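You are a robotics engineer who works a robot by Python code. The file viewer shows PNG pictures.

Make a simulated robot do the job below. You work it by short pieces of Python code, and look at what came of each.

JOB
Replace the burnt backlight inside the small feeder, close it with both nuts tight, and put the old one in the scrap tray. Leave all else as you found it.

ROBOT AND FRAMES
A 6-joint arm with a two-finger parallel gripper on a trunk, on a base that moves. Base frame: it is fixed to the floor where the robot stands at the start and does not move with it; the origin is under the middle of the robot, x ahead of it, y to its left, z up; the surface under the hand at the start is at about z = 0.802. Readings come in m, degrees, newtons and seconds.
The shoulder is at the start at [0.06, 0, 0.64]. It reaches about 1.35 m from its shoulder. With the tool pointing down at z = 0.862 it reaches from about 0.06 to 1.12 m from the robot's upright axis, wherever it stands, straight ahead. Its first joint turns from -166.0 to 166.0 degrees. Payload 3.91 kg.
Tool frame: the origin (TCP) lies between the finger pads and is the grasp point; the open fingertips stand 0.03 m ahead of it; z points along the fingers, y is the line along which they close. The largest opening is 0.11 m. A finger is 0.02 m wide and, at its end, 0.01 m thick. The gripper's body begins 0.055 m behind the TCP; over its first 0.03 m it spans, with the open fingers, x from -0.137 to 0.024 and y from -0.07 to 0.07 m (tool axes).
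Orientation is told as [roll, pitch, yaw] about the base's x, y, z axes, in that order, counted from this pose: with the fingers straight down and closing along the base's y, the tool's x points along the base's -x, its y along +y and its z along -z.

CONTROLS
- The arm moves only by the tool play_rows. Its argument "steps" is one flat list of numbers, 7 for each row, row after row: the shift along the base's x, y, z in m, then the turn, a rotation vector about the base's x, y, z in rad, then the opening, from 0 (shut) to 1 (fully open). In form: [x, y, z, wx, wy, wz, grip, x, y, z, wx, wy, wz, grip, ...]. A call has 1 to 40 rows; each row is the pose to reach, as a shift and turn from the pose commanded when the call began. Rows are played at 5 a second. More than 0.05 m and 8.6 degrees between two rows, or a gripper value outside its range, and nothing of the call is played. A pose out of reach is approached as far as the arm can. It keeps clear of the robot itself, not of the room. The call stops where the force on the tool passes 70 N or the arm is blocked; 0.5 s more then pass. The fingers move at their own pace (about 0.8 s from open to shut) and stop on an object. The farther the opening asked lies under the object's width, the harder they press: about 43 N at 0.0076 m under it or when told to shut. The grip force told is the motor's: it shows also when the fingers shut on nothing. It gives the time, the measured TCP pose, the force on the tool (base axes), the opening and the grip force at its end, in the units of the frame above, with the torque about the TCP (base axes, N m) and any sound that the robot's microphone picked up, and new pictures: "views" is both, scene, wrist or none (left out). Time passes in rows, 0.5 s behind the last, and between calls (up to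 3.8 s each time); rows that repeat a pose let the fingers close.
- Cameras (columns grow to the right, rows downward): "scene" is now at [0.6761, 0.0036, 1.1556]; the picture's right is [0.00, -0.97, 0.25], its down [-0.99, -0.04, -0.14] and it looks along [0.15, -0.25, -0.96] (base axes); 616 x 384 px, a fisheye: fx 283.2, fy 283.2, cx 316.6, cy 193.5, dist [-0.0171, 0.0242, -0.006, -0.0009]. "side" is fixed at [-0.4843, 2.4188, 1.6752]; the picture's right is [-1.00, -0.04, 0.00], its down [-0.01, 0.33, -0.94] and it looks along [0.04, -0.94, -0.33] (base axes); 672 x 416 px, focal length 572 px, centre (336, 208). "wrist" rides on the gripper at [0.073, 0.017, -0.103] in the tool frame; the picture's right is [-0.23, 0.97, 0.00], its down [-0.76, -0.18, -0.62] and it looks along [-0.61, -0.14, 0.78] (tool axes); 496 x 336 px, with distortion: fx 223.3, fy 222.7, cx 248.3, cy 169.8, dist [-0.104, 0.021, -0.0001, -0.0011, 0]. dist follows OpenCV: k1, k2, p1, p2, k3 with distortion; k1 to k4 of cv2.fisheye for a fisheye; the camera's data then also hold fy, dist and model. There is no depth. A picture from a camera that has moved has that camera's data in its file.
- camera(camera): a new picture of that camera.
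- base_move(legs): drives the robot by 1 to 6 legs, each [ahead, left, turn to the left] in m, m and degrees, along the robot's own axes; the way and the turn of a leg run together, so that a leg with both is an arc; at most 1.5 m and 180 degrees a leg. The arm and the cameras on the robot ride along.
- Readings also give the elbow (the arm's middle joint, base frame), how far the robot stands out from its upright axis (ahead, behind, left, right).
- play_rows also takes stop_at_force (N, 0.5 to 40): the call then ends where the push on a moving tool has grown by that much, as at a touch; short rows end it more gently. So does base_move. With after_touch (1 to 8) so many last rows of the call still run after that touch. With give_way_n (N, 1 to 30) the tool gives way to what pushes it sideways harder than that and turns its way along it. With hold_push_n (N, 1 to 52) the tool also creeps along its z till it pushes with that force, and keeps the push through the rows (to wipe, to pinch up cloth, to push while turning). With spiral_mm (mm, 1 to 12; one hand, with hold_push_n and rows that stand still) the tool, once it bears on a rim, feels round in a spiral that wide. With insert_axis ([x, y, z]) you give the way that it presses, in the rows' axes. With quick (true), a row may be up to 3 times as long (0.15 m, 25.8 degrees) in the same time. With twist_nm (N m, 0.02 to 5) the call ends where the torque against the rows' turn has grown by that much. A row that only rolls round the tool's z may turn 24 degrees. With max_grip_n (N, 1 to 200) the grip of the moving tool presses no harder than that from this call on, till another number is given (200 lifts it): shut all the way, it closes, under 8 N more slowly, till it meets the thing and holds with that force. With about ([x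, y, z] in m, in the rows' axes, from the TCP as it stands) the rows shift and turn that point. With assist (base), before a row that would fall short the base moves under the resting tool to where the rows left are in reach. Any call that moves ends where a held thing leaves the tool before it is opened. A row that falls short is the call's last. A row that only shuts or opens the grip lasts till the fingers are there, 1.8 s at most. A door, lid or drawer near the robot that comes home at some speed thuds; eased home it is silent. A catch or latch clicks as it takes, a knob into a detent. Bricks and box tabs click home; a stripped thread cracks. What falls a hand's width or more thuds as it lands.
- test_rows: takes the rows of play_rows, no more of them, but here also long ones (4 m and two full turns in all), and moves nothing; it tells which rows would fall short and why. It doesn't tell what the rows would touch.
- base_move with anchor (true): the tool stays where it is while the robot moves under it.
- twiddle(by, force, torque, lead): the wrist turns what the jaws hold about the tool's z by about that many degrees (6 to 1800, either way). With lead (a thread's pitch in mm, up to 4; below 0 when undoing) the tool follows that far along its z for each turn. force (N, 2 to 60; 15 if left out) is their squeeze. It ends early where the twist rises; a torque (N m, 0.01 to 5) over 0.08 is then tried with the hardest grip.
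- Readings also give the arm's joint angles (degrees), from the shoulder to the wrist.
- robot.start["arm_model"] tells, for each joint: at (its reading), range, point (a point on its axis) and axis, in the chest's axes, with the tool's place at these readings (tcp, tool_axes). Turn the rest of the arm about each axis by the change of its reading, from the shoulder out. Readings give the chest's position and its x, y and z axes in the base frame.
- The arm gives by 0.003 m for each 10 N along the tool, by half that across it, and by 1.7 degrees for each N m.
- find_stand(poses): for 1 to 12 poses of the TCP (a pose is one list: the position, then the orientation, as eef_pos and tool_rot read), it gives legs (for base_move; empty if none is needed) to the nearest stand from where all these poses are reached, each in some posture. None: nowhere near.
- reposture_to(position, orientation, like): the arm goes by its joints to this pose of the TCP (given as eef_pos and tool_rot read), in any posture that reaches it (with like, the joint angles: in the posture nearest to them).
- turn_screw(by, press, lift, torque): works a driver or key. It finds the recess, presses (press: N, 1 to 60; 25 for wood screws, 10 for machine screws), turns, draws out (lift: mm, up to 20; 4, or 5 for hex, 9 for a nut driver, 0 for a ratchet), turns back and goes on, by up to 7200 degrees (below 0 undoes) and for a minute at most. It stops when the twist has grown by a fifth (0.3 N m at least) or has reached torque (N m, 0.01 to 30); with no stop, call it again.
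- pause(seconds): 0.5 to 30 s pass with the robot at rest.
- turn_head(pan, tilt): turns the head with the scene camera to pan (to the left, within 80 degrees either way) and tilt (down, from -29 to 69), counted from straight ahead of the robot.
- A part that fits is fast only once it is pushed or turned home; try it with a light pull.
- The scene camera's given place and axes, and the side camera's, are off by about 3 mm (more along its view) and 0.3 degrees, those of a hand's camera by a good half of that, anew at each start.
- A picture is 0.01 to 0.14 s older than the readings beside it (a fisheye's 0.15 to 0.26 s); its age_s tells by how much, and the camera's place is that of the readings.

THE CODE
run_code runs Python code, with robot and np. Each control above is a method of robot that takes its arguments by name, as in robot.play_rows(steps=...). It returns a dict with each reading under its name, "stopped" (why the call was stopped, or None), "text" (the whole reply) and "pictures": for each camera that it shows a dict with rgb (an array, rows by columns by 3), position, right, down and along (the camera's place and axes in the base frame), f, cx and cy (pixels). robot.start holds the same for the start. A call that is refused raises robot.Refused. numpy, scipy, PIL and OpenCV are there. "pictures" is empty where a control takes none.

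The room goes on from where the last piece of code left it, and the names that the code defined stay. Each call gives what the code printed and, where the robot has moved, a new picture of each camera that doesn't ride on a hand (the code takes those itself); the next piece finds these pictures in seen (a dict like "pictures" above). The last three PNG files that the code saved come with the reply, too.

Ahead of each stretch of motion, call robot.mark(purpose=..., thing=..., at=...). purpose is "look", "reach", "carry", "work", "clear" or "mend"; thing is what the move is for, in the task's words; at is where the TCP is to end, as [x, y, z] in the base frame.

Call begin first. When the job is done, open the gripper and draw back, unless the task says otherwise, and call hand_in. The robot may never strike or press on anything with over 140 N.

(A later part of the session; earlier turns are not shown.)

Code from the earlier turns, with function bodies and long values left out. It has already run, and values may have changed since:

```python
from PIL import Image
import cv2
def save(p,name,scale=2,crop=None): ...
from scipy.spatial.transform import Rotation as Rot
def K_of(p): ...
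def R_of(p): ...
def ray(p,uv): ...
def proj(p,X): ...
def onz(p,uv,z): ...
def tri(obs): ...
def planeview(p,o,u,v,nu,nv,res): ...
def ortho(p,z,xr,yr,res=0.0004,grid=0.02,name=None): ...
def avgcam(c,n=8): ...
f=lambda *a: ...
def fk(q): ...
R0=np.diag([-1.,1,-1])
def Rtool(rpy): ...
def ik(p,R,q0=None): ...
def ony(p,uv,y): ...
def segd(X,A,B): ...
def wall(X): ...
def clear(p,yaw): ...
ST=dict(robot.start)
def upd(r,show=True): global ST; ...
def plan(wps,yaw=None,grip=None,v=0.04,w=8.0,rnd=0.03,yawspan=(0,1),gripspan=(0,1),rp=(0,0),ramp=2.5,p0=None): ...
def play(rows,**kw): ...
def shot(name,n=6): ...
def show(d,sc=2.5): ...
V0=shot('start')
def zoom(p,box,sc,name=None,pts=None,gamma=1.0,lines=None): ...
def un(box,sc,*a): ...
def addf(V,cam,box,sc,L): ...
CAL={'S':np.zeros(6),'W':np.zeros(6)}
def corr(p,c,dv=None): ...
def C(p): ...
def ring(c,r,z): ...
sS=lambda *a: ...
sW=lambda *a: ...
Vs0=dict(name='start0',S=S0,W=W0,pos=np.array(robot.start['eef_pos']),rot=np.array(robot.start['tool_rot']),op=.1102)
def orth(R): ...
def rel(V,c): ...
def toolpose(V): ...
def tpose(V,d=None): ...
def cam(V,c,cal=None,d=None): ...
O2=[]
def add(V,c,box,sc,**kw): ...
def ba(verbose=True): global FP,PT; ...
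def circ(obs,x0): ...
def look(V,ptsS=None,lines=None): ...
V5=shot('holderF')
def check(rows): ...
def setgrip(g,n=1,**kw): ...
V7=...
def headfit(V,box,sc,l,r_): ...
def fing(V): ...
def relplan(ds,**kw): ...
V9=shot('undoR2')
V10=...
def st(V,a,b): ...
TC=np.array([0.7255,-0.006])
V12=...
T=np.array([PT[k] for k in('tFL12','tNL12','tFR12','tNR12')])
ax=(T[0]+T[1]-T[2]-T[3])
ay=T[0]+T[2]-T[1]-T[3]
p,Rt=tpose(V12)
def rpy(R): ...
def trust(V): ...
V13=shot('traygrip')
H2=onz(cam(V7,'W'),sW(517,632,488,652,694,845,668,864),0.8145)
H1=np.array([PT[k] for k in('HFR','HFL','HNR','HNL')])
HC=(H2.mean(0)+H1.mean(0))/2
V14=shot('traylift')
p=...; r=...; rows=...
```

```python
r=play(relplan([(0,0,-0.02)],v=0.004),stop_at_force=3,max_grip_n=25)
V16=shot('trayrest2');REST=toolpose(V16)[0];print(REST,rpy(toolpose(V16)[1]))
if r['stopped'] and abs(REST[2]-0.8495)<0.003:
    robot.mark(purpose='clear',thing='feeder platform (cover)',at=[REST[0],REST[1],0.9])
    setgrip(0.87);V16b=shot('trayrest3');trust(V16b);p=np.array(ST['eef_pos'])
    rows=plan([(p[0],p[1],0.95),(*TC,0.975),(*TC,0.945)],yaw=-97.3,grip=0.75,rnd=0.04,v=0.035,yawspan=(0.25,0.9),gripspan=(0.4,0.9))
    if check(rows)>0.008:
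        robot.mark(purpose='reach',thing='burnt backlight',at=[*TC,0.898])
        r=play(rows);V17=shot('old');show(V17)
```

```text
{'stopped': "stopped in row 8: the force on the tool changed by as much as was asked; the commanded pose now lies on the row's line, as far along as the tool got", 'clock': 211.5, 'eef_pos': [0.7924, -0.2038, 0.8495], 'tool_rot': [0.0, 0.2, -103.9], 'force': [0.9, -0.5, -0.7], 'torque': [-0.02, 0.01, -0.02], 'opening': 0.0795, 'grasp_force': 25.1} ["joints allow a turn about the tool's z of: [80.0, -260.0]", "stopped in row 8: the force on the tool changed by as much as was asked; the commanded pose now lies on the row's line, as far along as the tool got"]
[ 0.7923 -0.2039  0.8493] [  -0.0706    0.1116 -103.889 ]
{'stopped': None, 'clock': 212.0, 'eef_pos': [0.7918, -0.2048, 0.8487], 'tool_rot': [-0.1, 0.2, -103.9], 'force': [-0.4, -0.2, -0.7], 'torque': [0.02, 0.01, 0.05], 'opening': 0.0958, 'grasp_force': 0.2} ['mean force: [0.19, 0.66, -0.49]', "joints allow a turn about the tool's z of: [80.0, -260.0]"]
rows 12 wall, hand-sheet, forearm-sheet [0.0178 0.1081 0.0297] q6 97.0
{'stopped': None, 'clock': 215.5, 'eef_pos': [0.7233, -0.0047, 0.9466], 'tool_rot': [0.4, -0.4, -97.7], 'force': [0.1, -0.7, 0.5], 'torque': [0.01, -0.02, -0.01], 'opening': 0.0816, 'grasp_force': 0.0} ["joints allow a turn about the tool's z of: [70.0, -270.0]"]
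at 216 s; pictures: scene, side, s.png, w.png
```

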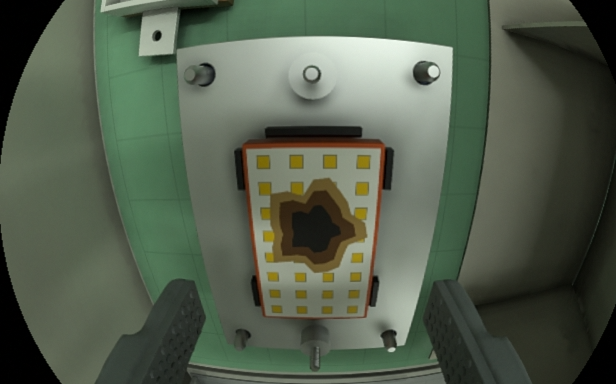

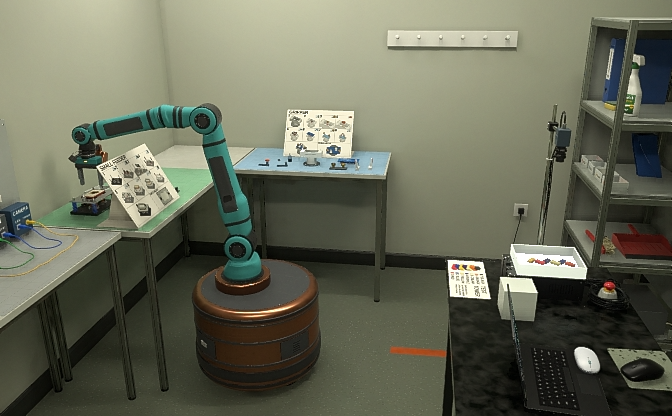

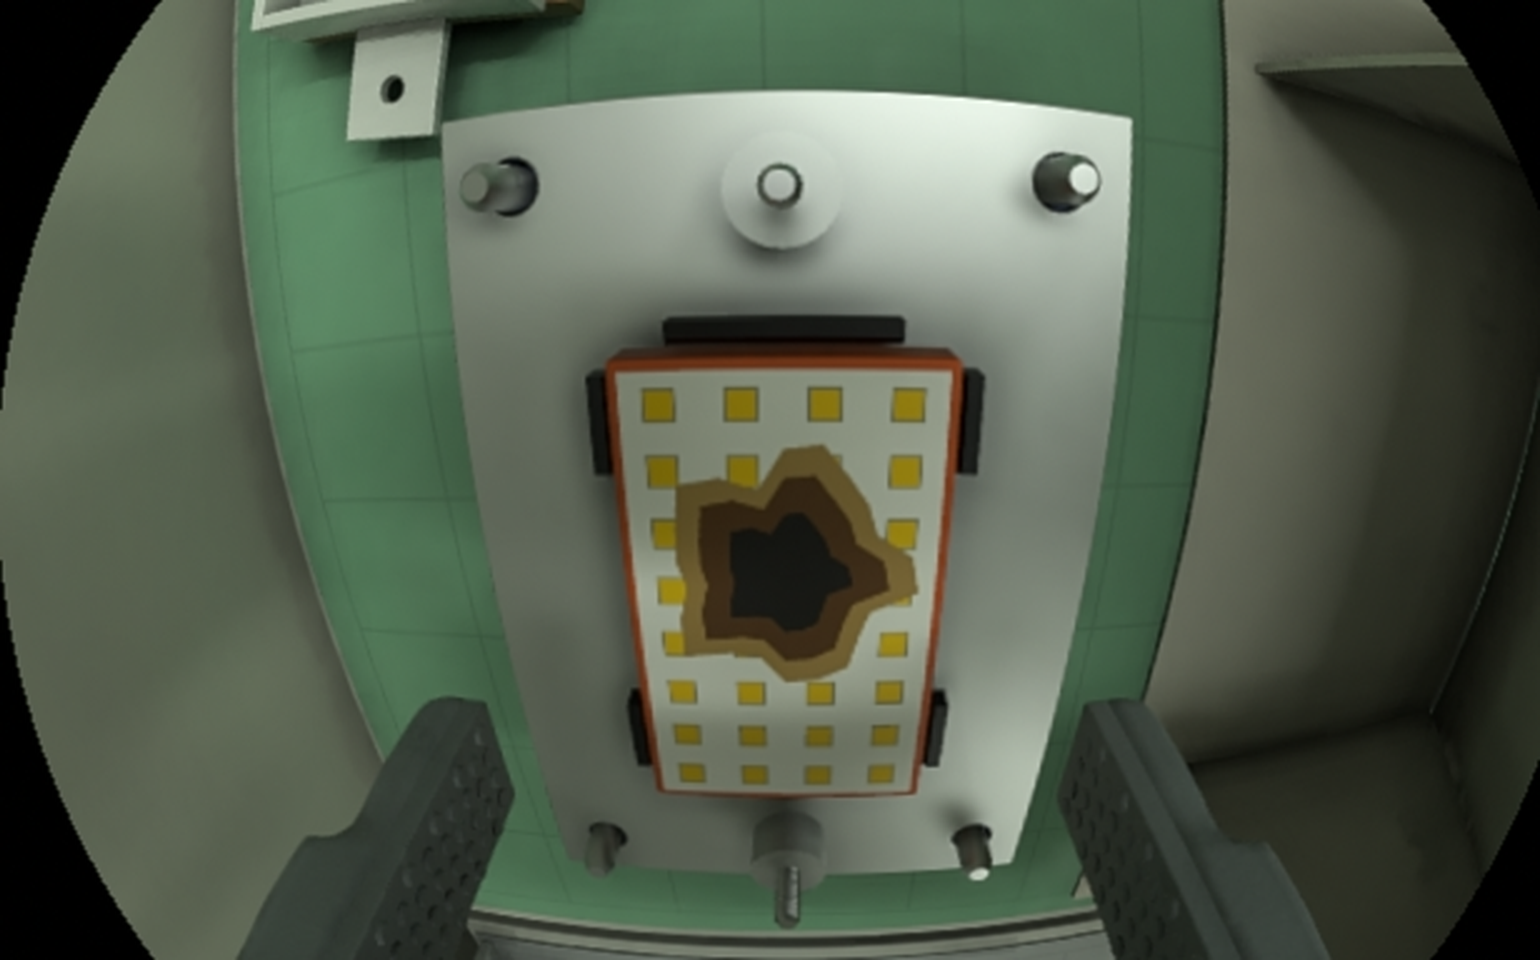

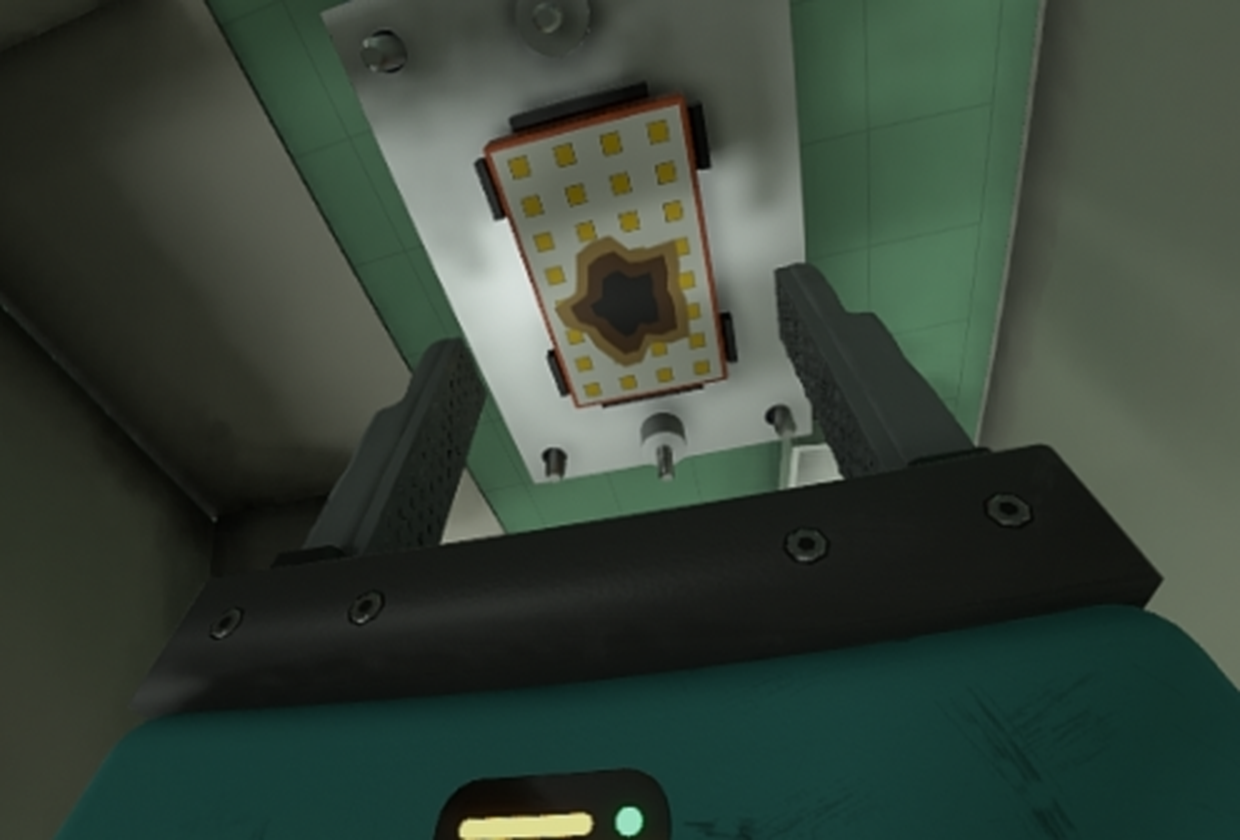

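```python
headfit(V17,(0,0),2.5,(486,703),(1086,705))
def ledc(p,uv,r=9):
    im=p['rgb'].astype(float);y=(im[...,1]-im[...,2])/(im[...,1]+8);m=(y>0.42)&(im[...,1]>0.62*im[...,0])
    n,lab=cv2.connectedComponents(m.astype(np.uint8));l=lab[int(round(uv[1])),int(round(uv[0]))]
    assert l>0
    mm=cv2.dilate((lab==l).astype(np.uint8),np.ones((3,3),np.uint8))>0;w=np.clip((y-0.15)/0.5,0,1)*mm;yy,xx=np.indices(y.shape)
    return np.array([(w*xx).sum(),(w*yy).sum()])/w.sum()
for k,a,b in [('lFR',(658,405),(702,367)),('lNR',(908,405),(592,389)),('lFL',(691,773),(657,131)),('lNL',(880,774),(519,167))]:
    O2.append((V17,'S',k+'17',ledc(V17['S'],f(*a)[0])));O2.append((V17,'W',k+'17',ledc(V17['W'],f(*b)[0])))
add(V17,'S',(0,0),2.5,oFR17=(606,363),oNR17=(963,362),oFL17=(658,794),oNL17=(917,794),sR17=(779,184),sL17=(787,920),pNR=(1083,179),pFR=(476,187),pNL=(979,873),dFR17=(443,123),dNR17=(1132,119),dNL17=(1012,862),f1_17=(587,375),f2_17=(985,374),f3_17=(939,766),f4_17=(636,765))
add(V17,'W',(0,0),2.5,oNL17=(485,151),oFL17=(685,100),oNR17=(576,408),oFR17=(728,379),sR17=(667,476),sL17=(545,17),dNL17=(320,14),dNR17=(534,484),dFR17=(812,432),f1_17=(737,361),f2_17=(561,395),f3_17=(474,163),f4_17=(705,104))
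ba(False)
for k in PT:
    if k.endswith('17'): print(k,PT[k])
def frame(T):
    T=np.array(T);ax=(T[0]+T[1]-T[2]-T[3])/2;ay=(T[0]+T[2]-T[1]-T[3])/2
    return T.mean(0),np.degrees(np.arctan2(-ax[0],ax[1])).round(2),np.degrees(np.arctan2(ay[1],ay[0])).round(2),np.linalg.norm(ax).round(4),np.linalg.norm(ay).round(4)
p,Rt=tpose(V17);print(p,rpy(Rt))
print(frame([PT['l'+k+'17'] for k in('FL','NL','FR','NR')]));print(frame([PT['o'+k+'17'] for k in('FL','NL','FR','NR')]));print(frame([PT['f%d_17'%k] for k in(4,3,1,2)]))
a=ortho(cam(V17,'S'),0.872,(0.67,0.78),(-0.10,0.09),0.00015,0.01);b=ortho(cam(V17,'W'),0.872,(0.67,0.78),(-0.10,0.09),0.00015,0.01)
Image.fromarray(np.vstack([a,b])).save('a.png')
```

```text
head [0.0003 0.0043] [-0.1  0.2  0.1 -0.2]
dFR17 [ 0.7746 -0.1058  0.864 ]
dNL17 [0.6757 0.0926 0.8663]
dNR17 [ 0.6516 -0.0888  0.8656]
f1_17 [ 0.7528 -0.0545  0.8711]
f2_17 [ 0.6852 -0.0453  0.8705]
f3_17 [0.6971 0.042  0.8721]
f4_17 [0.765  0.0328 0.8724]
lFL17 [0.7507 0.0313 0.8773]
lFR17 [ 0.74   -0.0486  0.8768]
lNL17 [0.7104 0.0367 0.8773]
lNR17 [ 0.6997 -0.0432  0.8769]
oFL17 [0.7598 0.0367 0.8783]
oFR17 [ 0.7473 -0.0569  0.8767]
oNL17 [0.7031 0.0444 0.8776]
oNR17 [ 0.6902 -0.0492  0.8764]
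sL17 [0.7347 0.0673 0.8935]
sR17 [ 0.7152 -0.0798  0.8934]
[ 0.7245 -0.0051  0.945 ] [  0.4317  -0.4102 -97.6846]
(array([ 0.7252, -0.006 ,  0.8771]), np.float64(-7.62), np.float64(-7.6), np.float64(0.0806), np.float64(0.0406))
(array([ 0.7251, -0.0063,  0.8772]), np.float64(-7.7), np.float64(-7.73), np.float64(0.0945), np.float64(0.0575))
(array([ 0.725 , -0.0062,  0.8715]), np.float64(-7.87), np.float64(-7.7), np.float64(0.0881), np.float64(0.0684))
at 216 s; pictures: a.png
```

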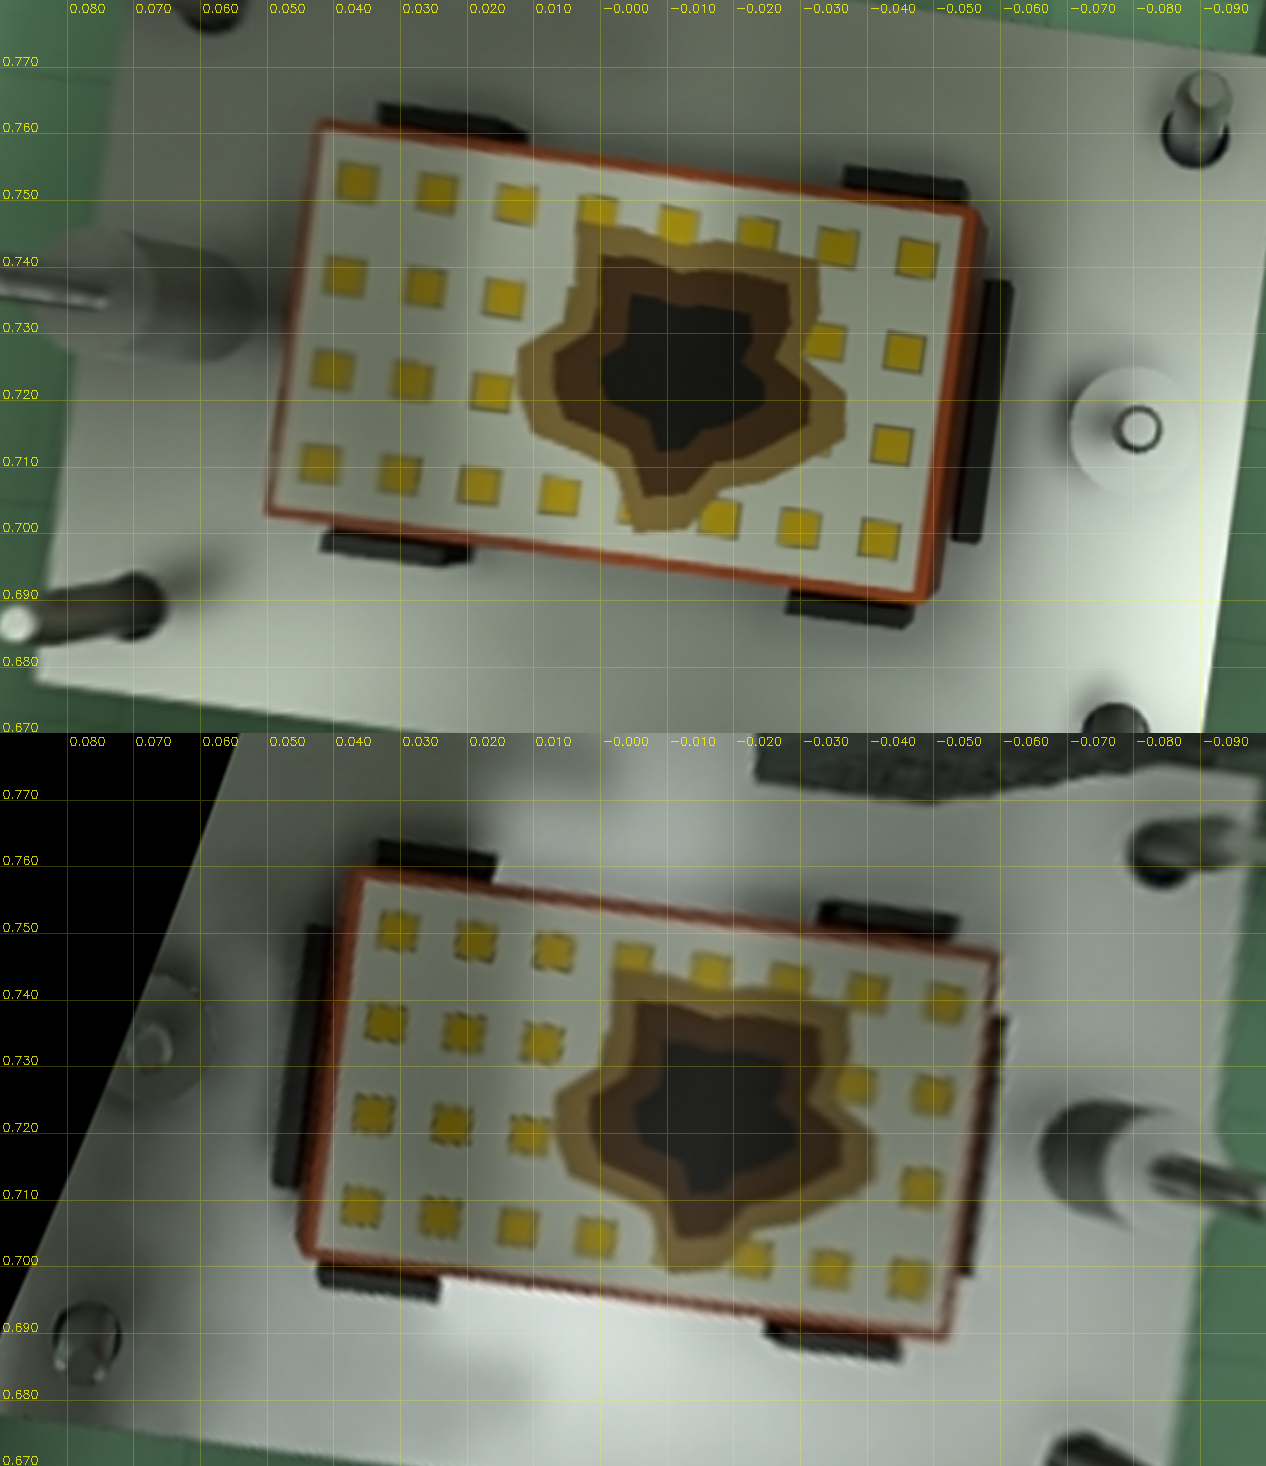

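```python
trust(V17);BC=np.array([0.7251,-0.0061])
rows=plan([(*BC,0.898)],yaw=-97.65,v=0.02,grip=0.65)
rows=np.vstack([rows,np.r_[rows[-1,:6],0]])
r=play(rows,max_grip_n=20)
V18=shot('oldgrip');show(V18,2);print(toolpose(V18)[0],rpy(toolpose(V18)[1]))
for n,obs in [('FL',[(cam(Vs0,'S'),f(1064,612)[0]),(cam(V5,'W'),f(1032,439)[0]),(cam(V7,'S'),(543,149))]),('FR',[(cam(Vs0,'S'),f(1227,622)[0]),(cam(V5,'S'),f(257,813)[0]),(cam(V9,'S'),(60,298))]),('NL',[(cam(Vs0,'S'),f(1046,798)[0]),(cam(V7,'S'),(552,251)),(cam(V9,'S'),(42,152)),(cam(V10,'S'),(18,244))]),('NR',[(cam(Vs0,'S'),f(1214,780)[0]),(cam(V9,'S'),(7,220))])]:
    print(n,tri(obs))
# finger outline in the tool frame, from the start view
q=cam(V0,'S');p,Rt=tpose(V0)
for uv in [(350,705),(280,812),(232,826),(160,945)]:
    d=ray(q,f(*uv))[0]@Rt;o=(q['position']-p)@Rt;print(o+d*(-0.009-o[0])/d[0]-[0,.0551,0])
```

```text
{'stopped': None, 'clock': 218.2, 'eef_pos': [0.7255, -0.0066, 0.8979], 'tool_rot': [-0.3, 0.2, -97.4], 'force': [1.0, -0.1, 1.0], 'torque': [0.0, -0.03, -0.01], 'opening': 0.0575, 'grasp_force': 17.2} ["joints allow a turn about the tool's z of: [70.0, -270.0]"]
[ 0.7254 -0.0073  0.8984] [ -0.3368   0.193  -97.4289]
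FL (array([ 0.6575, -0.2344,  0.8361]), [array([0.3, 0.5]), array([-2.9, -0.1]), array([1.1, 1.9])])
FR (array([ 0.6428, -0.3752,  0.8352]), [array([-0.2,  0.2]), array([ 0.9, -1.4]), array([-0.8,  0.8])])
NL (array([ 0.5542, -0.224 ,  0.8345]), [array([-0.8, -0.7]), array([-0.,  2.]), array([3.3, 0. ]), array([-0.4,  5.5])])
NR (array([ 0.5318, -0.3794,  0.8245]), [array([-0.1,  0.4]), array([0.2, 0.5])])
[-0.009   0.0104  0.0274]
[-0.009   0.0091  0.0045]
[-0.009   0.0149 -0.    ]
[-0.009   0.0135 -0.02  ]
at 218 s; pictures: scene, side, s.png, w.png
```

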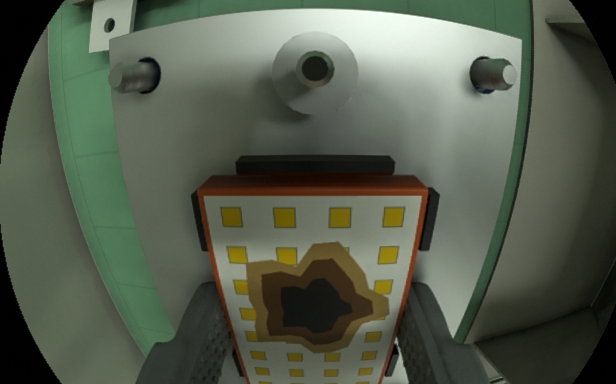

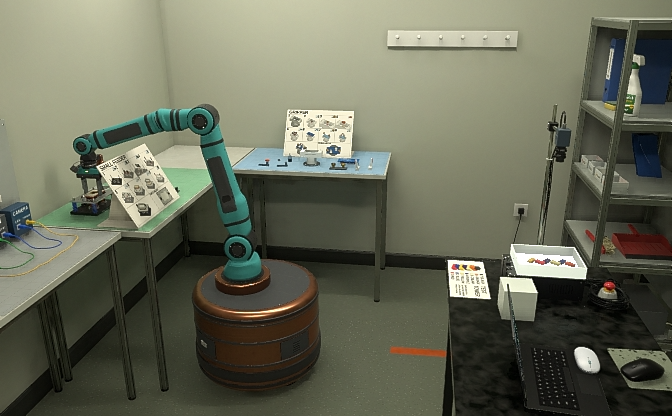

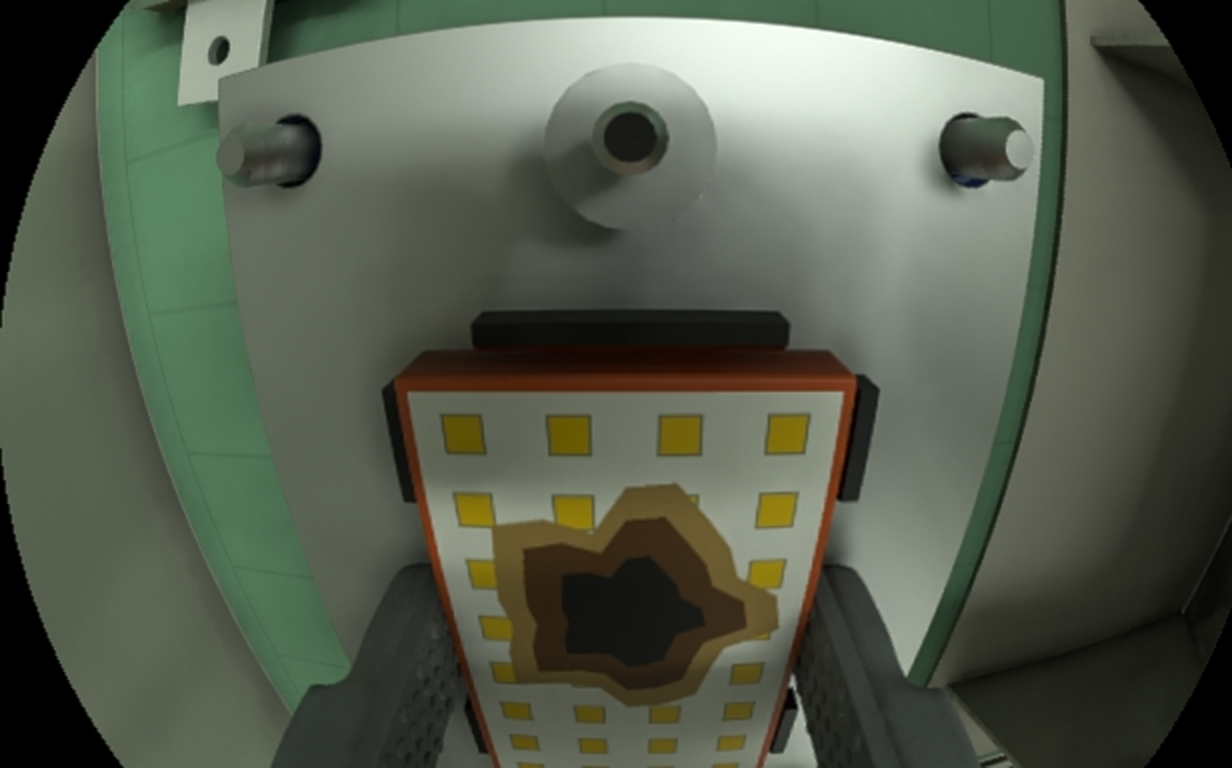

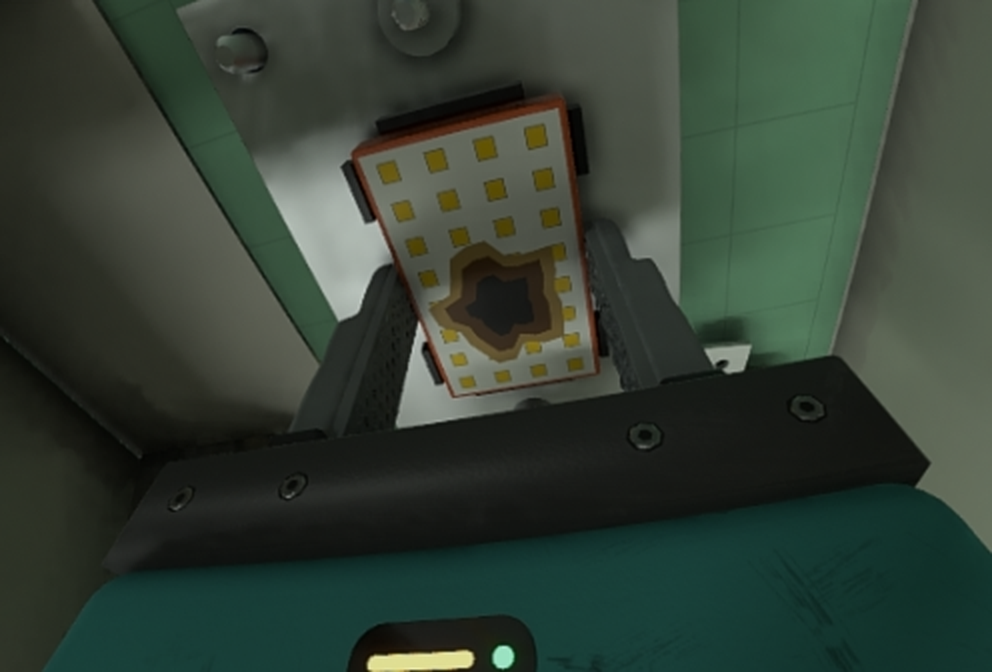

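```python
SC=np.array([0.5968,-0.310]);print(clear((*SC,0.837),-96))
robot.mark(purpose='carry',thing='burnt backlight',at=[*SC,0.838])
r=play(relplan([(0,0,0.012)],v=0.005,ramp=1.5),stop_at_force=8,max_grip_n=20)
V19=shot('oldlift')
if r['stopped'] is None and abs(r['force'][2])<3:
    trust(V19);p=np.array(ST['eef_pos'])
    rows=plan([(p[0],p[1],0.965),(0.68,-0.22,0.955),(*SC,0.935),(*SC,0.885)],yaw=-96,rnd=0.04,v=0.035,yawspan=(0.1,0.8))
    if check(rows)>0.008:
        r=play(rows,max_grip_n=20);V20=shot('scrap');show(V20,2)
else: show(V19,2)
```

```text
{'forearm': np.float64(0.03), 'wcam': np.float64(0.117), 'head_sheet': np.float64(0.204), 'head_wall': np.float64(0.239), 'q': [30.0, 5.0, 0.0, 109.0, -0.0, 66.0, 66.0]}
{'stopped': None, 'clock': 219.5, 'eef_pos': [0.7255, -0.0067, 0.9102], 'tool_rot': [-0.4, 0.1, -97.4], 'force': [0.2, 0.2, -0.5], 'torque': [0.0, 0.02, -0.01], 'opening': 0.0575, 'grasp_force': 17.1} ["joints allow a turn about the tool's z of: [70.0, -270.0]"]
rows 15 wall, hand-sheet, forearm-sheet [0.1076 0.0755 0.0469] q6 66.0
{'stopped': None, 'clock': 223.5, 'eef_pos': [0.5966, -0.3097, 0.8845], 'tool_rot': [0.3, -0.1, -95.9], 'force': [0.4, -0.2, -0.7], 'torque': [0.0, 0.04, -0.01], 'opening': 0.0575, 'grasp_force': 16.4} ["joints allow a turn about the tool's z of: [100.0, -230.0]"]
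at 224 s; pictures: scene, side, s.png, w.png
```

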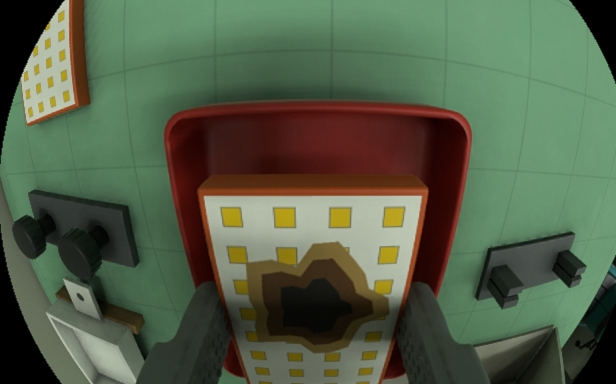

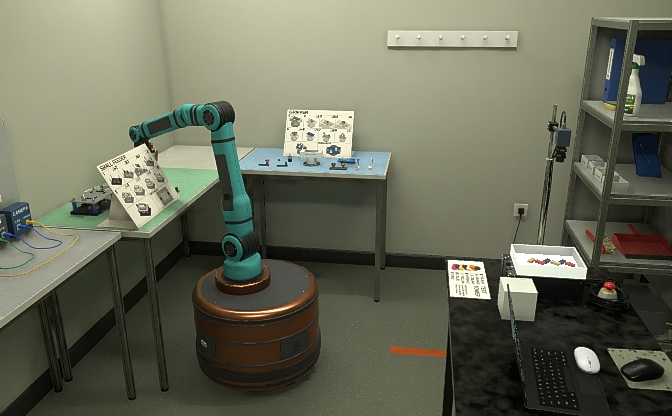

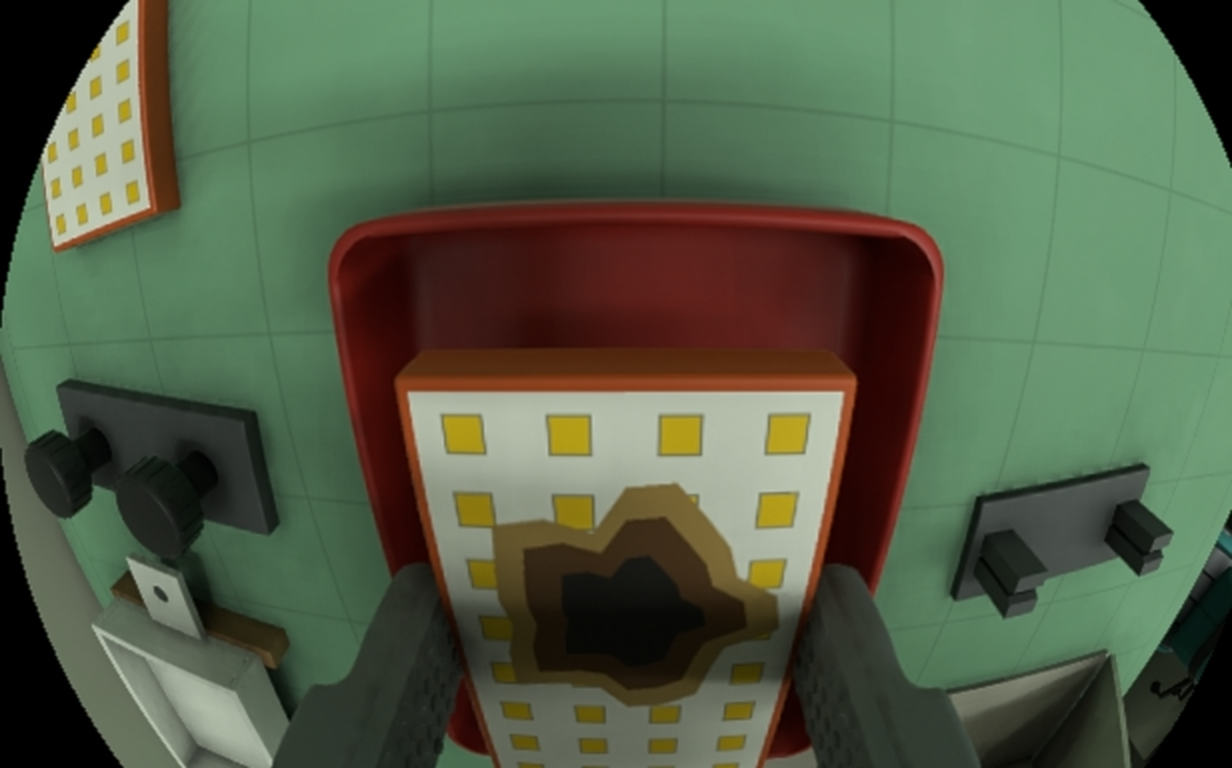

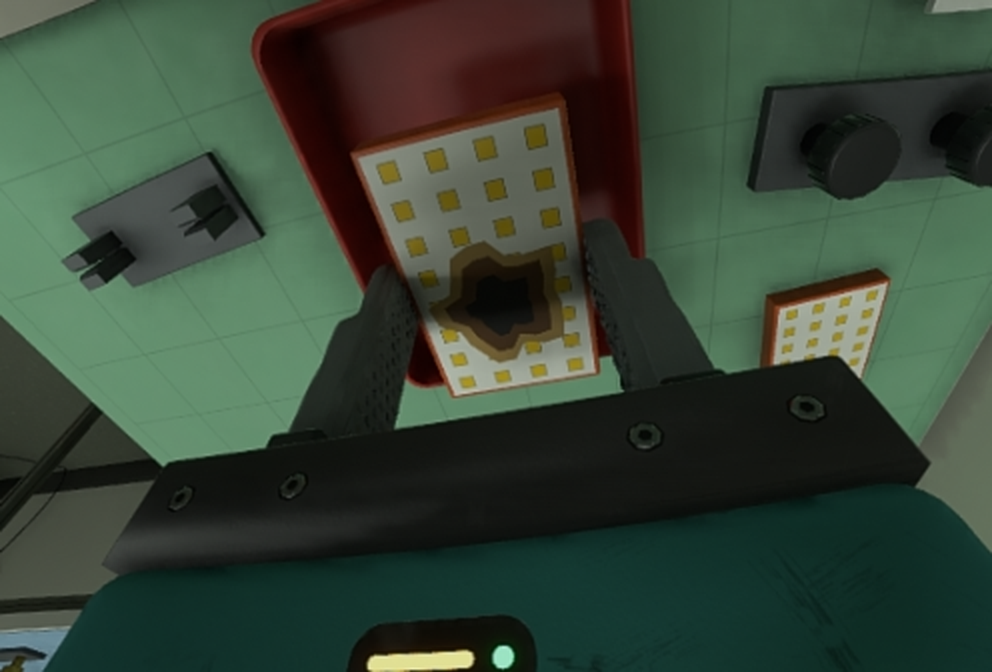

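```python
V20['d']=np.r_[np.zeros(6),V17['d'][6:]]
p,Rt=tpose(V20);E=(onz(cam(V20,'S'),un((0,0),2,640,222,352,400,918,400),0.836)-p)@Rt;print(E)
print('new',onz(cam(V20,'S'),un((0,0),2,155,214,54,251),0.8145),onz(cam(V20,'W'),un((0,0),2,777,307,891,279),0.8145),onz(cam(Vs0,'S'),un((340,100),7,1017,538,1222,575,1235,773,1027,760),0.8145))
if E[0,0]<-0.053 and min(abs(E[1:,1]))>0.048:
    r=play(relplan([(0,0.002,-0.035)],v=0.02),max_grip_n=20)
    r=play(relplan([(0,0,-0.018)],v=0.004,ramp=1),stop_at_force=3,max_grip_n=20)
    V21=shot('scrap2');show(V21,2);print(toolpose(V21)[0])
```

```text
[[-0.0628 -0.0022  0.0484]
 [-0.0323  0.0522  0.0486]
 [-0.0323 -0.0546  0.0481]]
new [[ 0.7101 -0.3959  0.8145]
 [ 0.7653 -0.3989  0.8145]] [[ 0.7118 -0.3947  0.8145]
 [ 0.7679 -0.3965  0.8145]] [[ 0.7694 -0.3954  0.8145]
 [ 0.7658 -0.4897  0.8145]
 [ 0.7094 -0.4873  0.8145]
 [ 0.7125 -0.3919  0.8145]]
{'stopped': None, 'clock': 224.8, 'eef_pos': [0.5971, -0.3063, 0.8494], 'tool_rot': [0.5, -0.1, -95.9], 'force': [0.4, 0.7, -0.6], 'torque': [0.0, 0.05, 0.03], 'opening': 0.0575, 'grasp_force': 16.4} ["joints allow a turn about the tool's z of: [100.0, -230.0]"]
{'stopped': "stopped in row 6: the force on the tool changed by as much as was asked; the commanded pose now lies on the row's line, as far along as the tool got", 'clock': 226.5, 'eef_pos': [0.5981, -0.3063, 0.8373], 'tool_rot': [0.3, -0.1, -95.9], 'force': [-0.7, 0.2, -1.0], 'torque': [-0.01, 0.01, -0.03], 'opening': 0.0575, 'grasp_force': 16.3} ["joints allow a turn about the tool's z of: [100.0, -230.0]", "stopped in row 6: the force on the tool changed by as much as was asked; the commanded pose now lies on the row's line, as far along as the tool got"]
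[ 0.5973 -0.3066  0.8374]
at 226 s; pictures: scene, side, s.png, w.png
```

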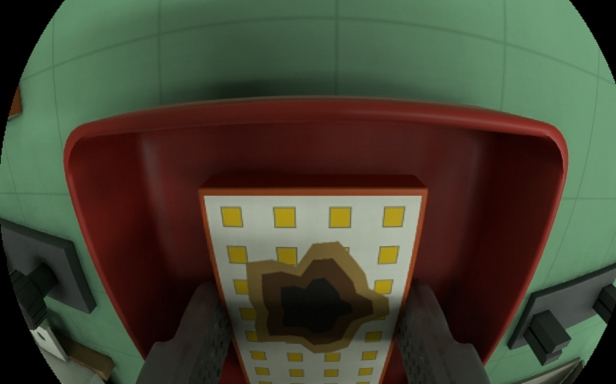

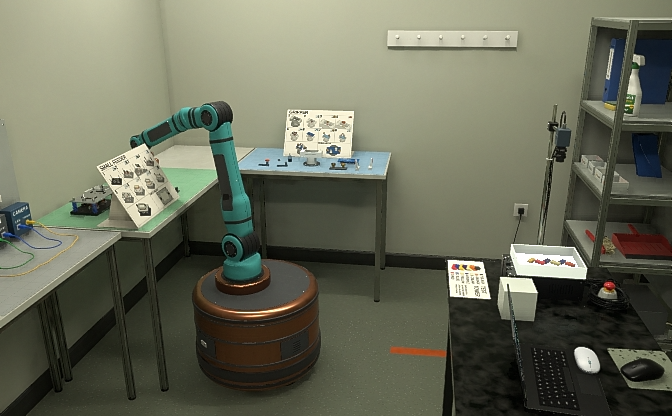

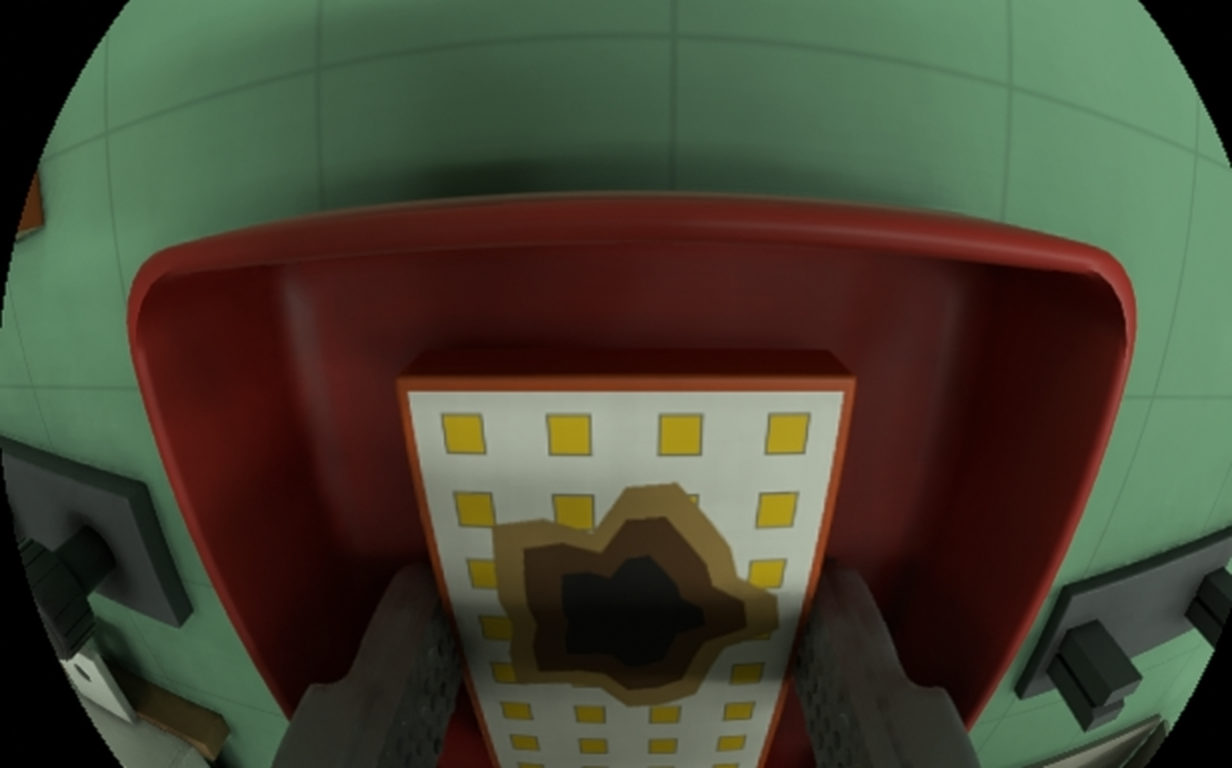

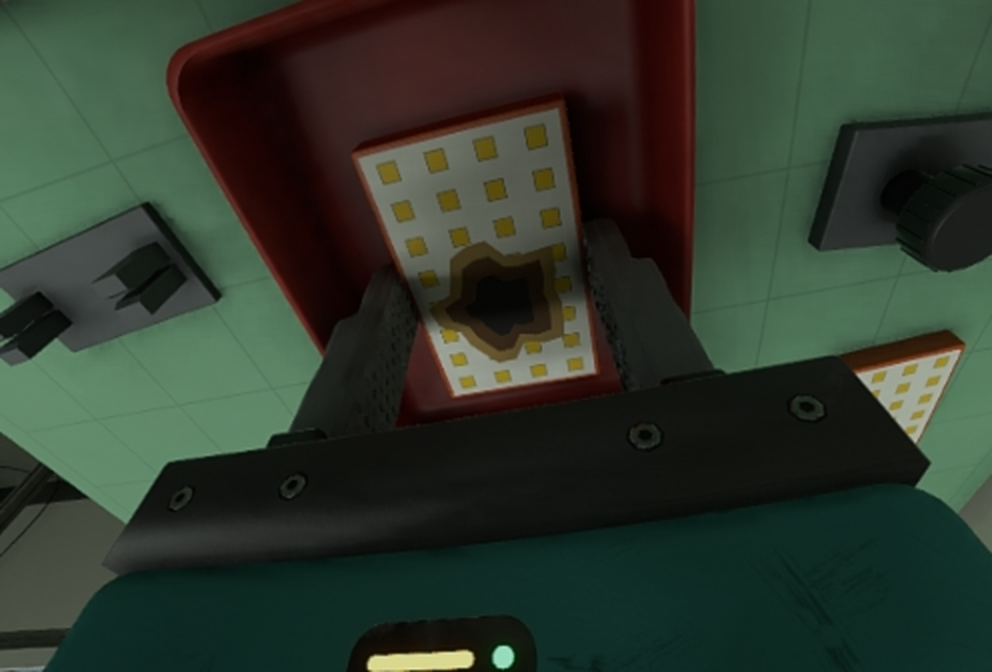

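```python
robot.mark(purpose='clear',thing='burnt backlight',at=[0.597,-0.307,0.89])
setgrip(0.6);trust(V21);p=np.array(ST['eef_pos']);NB=np.array([0.7385,-0.442])
rows=plan([(p[0],p[1],0.915),(*NB,0.91),(*NB,0.872)],yaw=-92.2,grip=0.72,rnd=0.035,v=0.035,yawspan=(0.25,0.9),gripspan=(0.35,0.8))
if check(rows)>0.008:
    robot.mark(purpose='reach',thing='new backlight',at=[*NB,0.835])
    r=play(rows);V22=shot('new');show(V22)
```

```text
{'stopped': None, 'clock': 227.1, 'eef_pos': [0.5962, -0.307, 0.8375], 'tool_rot': [0.2, -0.1, -95.9], 'force': [-0.7, 0.6, -1.1], 'torque': [0.01, -0.03, -0.02], 'opening': 0.0663, 'grasp_force': 0.0} ['mean force: [-0.01, 0.0, -0.27]', "joints allow a turn about the tool's z of: [100.0, -230.0]"]
rows 11 wall, hand-sheet, forearm-sheet [0.0466 0.1008 0.0291] q6 59.0
{'stopped': None, 'clock': 229.9, 'eef_pos': [0.7386, -0.4416, 0.873], 'tool_rot': [-0.1, 0.1, -92.2], 'force': [-1.3, -1.2, 0.3], 'torque': [0.0, -0.03, -0.02], 'opening': 0.079, 'grasp_force': 0.0} ["joints allow a turn about the tool's z of: [110.0, -230.0]"]
at 230 s; pictures: scene, side, s.png, w.png
```

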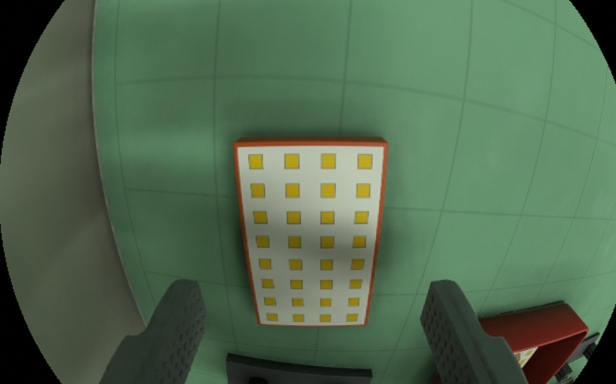

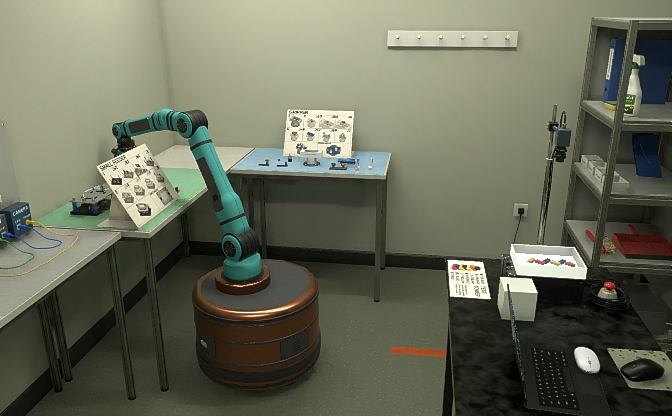

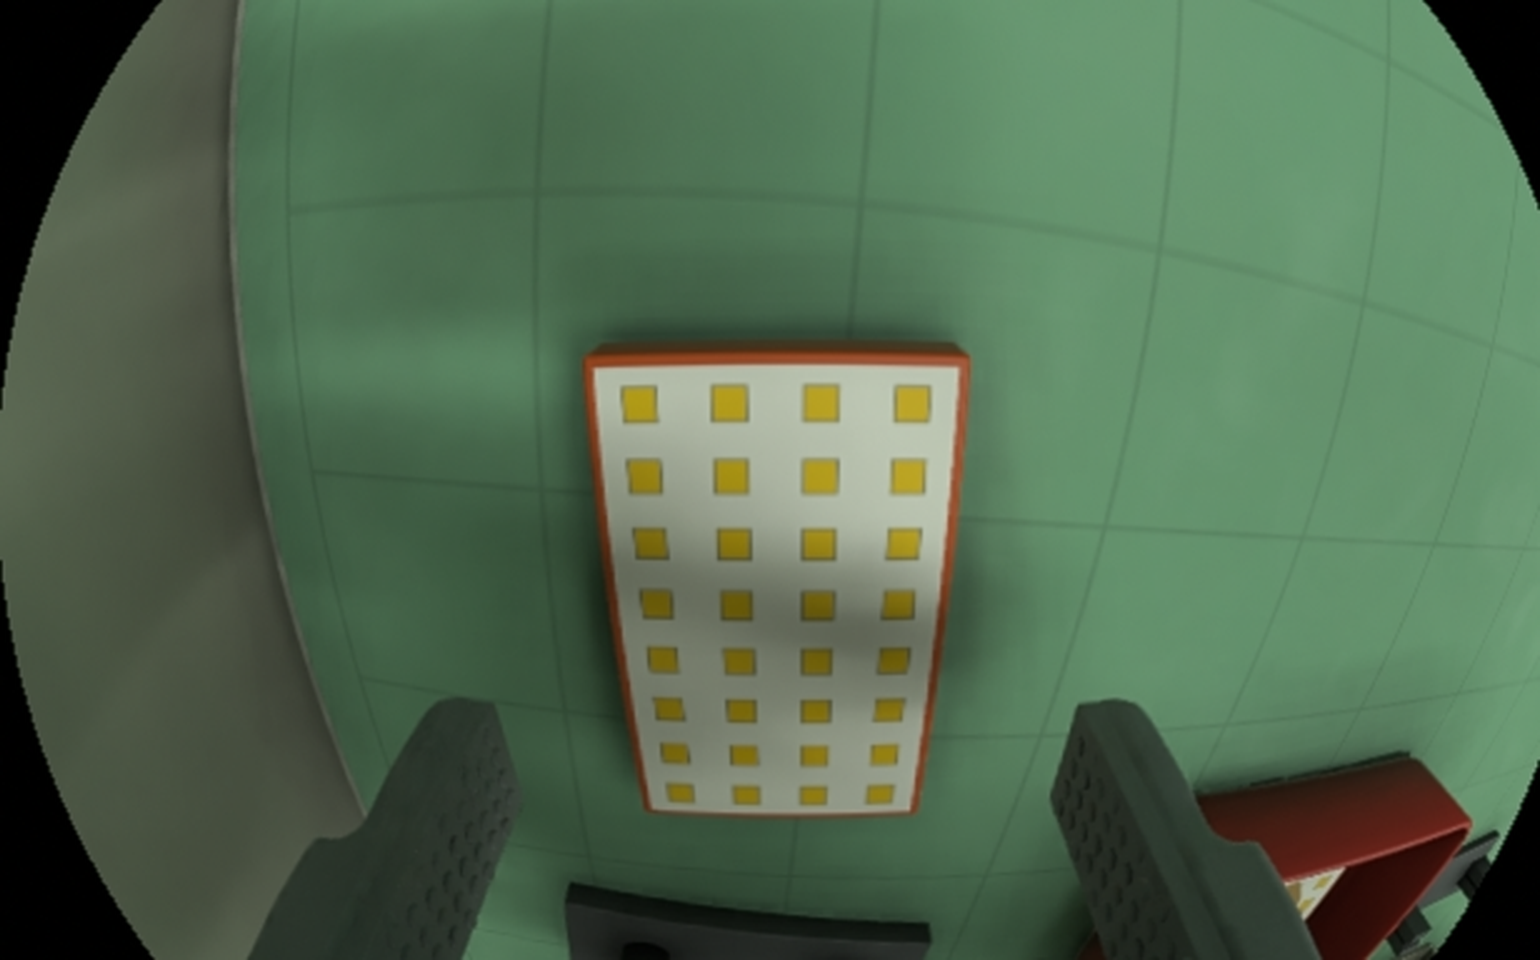

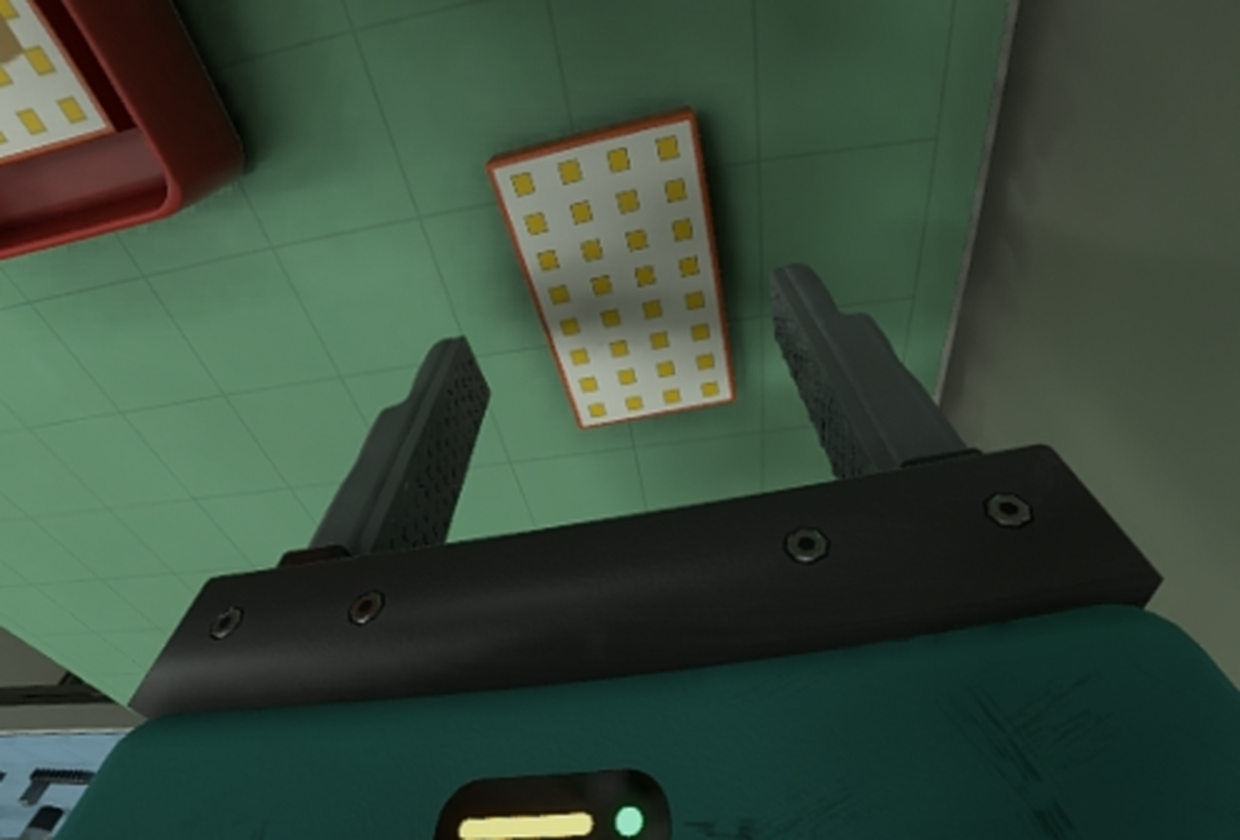

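```python
headfit(V22,(0,0),2.5,(493,703),(1078,705))
def leds(V,L,sc=2.5):
    X=[]
    for a,b in L:
        x,e=tri([(cam(V,'S'),ledc(V['S'],un((0,0),sc,*a)[0])),(cam(V,'W'),ledc(V['W'],un((0,0),sc,*b)[0]))]);X.append(x);print(x,e)
    return np.array(X)
X=leds(V22,[((680,793),(667,148)),((879,794),(523,184)),((639,404),(709,389)),((911,403),(597,410))])
F=frame(X);p,Rt=tpose(V22);print(F,p,rpy(Rt))
if abs(F[0][2]-0.814)<0.002 and abs(F[3]-0.0806)<0.001:
    trust(V22)
    rows=plan([F[0]+[0,0,0.0213]],yaw=-90+F[1],v=0.02,grip=0.64)
    rows=np.vstack([rows,np.r_[rows[-1,:6],0]])
    r=play(rows,max_grip_n=20)
    V23=shot('newgrip');show(V23,2);print(toolpose(V23)[0],rpy(toolpose(V23)[1]))
```

```text
head [0.0005 0.0044] [ 0.2  0.2 -0.1 -0.2]
[ 0.761  -0.4057  0.8139] [array([0.2, 0. ]), array([ 0.1, -0. ])]
[ 0.7206 -0.4041  0.8141] [array([0.2, 0. ]), array([ 0.1, -0. ])]
[ 0.7577 -0.4862  0.8133] [array([-0.2, -0. ]), array([-0.1, -0. ])]
[ 0.7173 -0.4845  0.8135] [array([-0., -0.]), array([-0.,  0.])]
(array([ 0.7392, -0.4451,  0.8137]), np.float64(-2.32), np.float64(-2.28), np.float64(0.0805), np.float64(0.0405)) [ 0.7379 -0.4422  0.8724] [ -0.1773   0.1924 -92.2265]
{'stopped': None, 'clock': 232.5, 'eef_pos': [0.7401, -0.4446, 0.8339], 'tool_rot': [0.0, 0.0, -92.3], 'force': [0.0, -0.1, 0.6], 'torque': [0.01, 0.0, -0.02], 'opening': 0.057, 'grasp_force': 16.6} ["joints allow a turn about the tool's z of: [110.0, -230.0]"]
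[ 0.7403 -0.4446  0.8341] [ -0.055    0.0586 -92.2659]
at 233 s; pictures: scene, side, s.png, w.png
```

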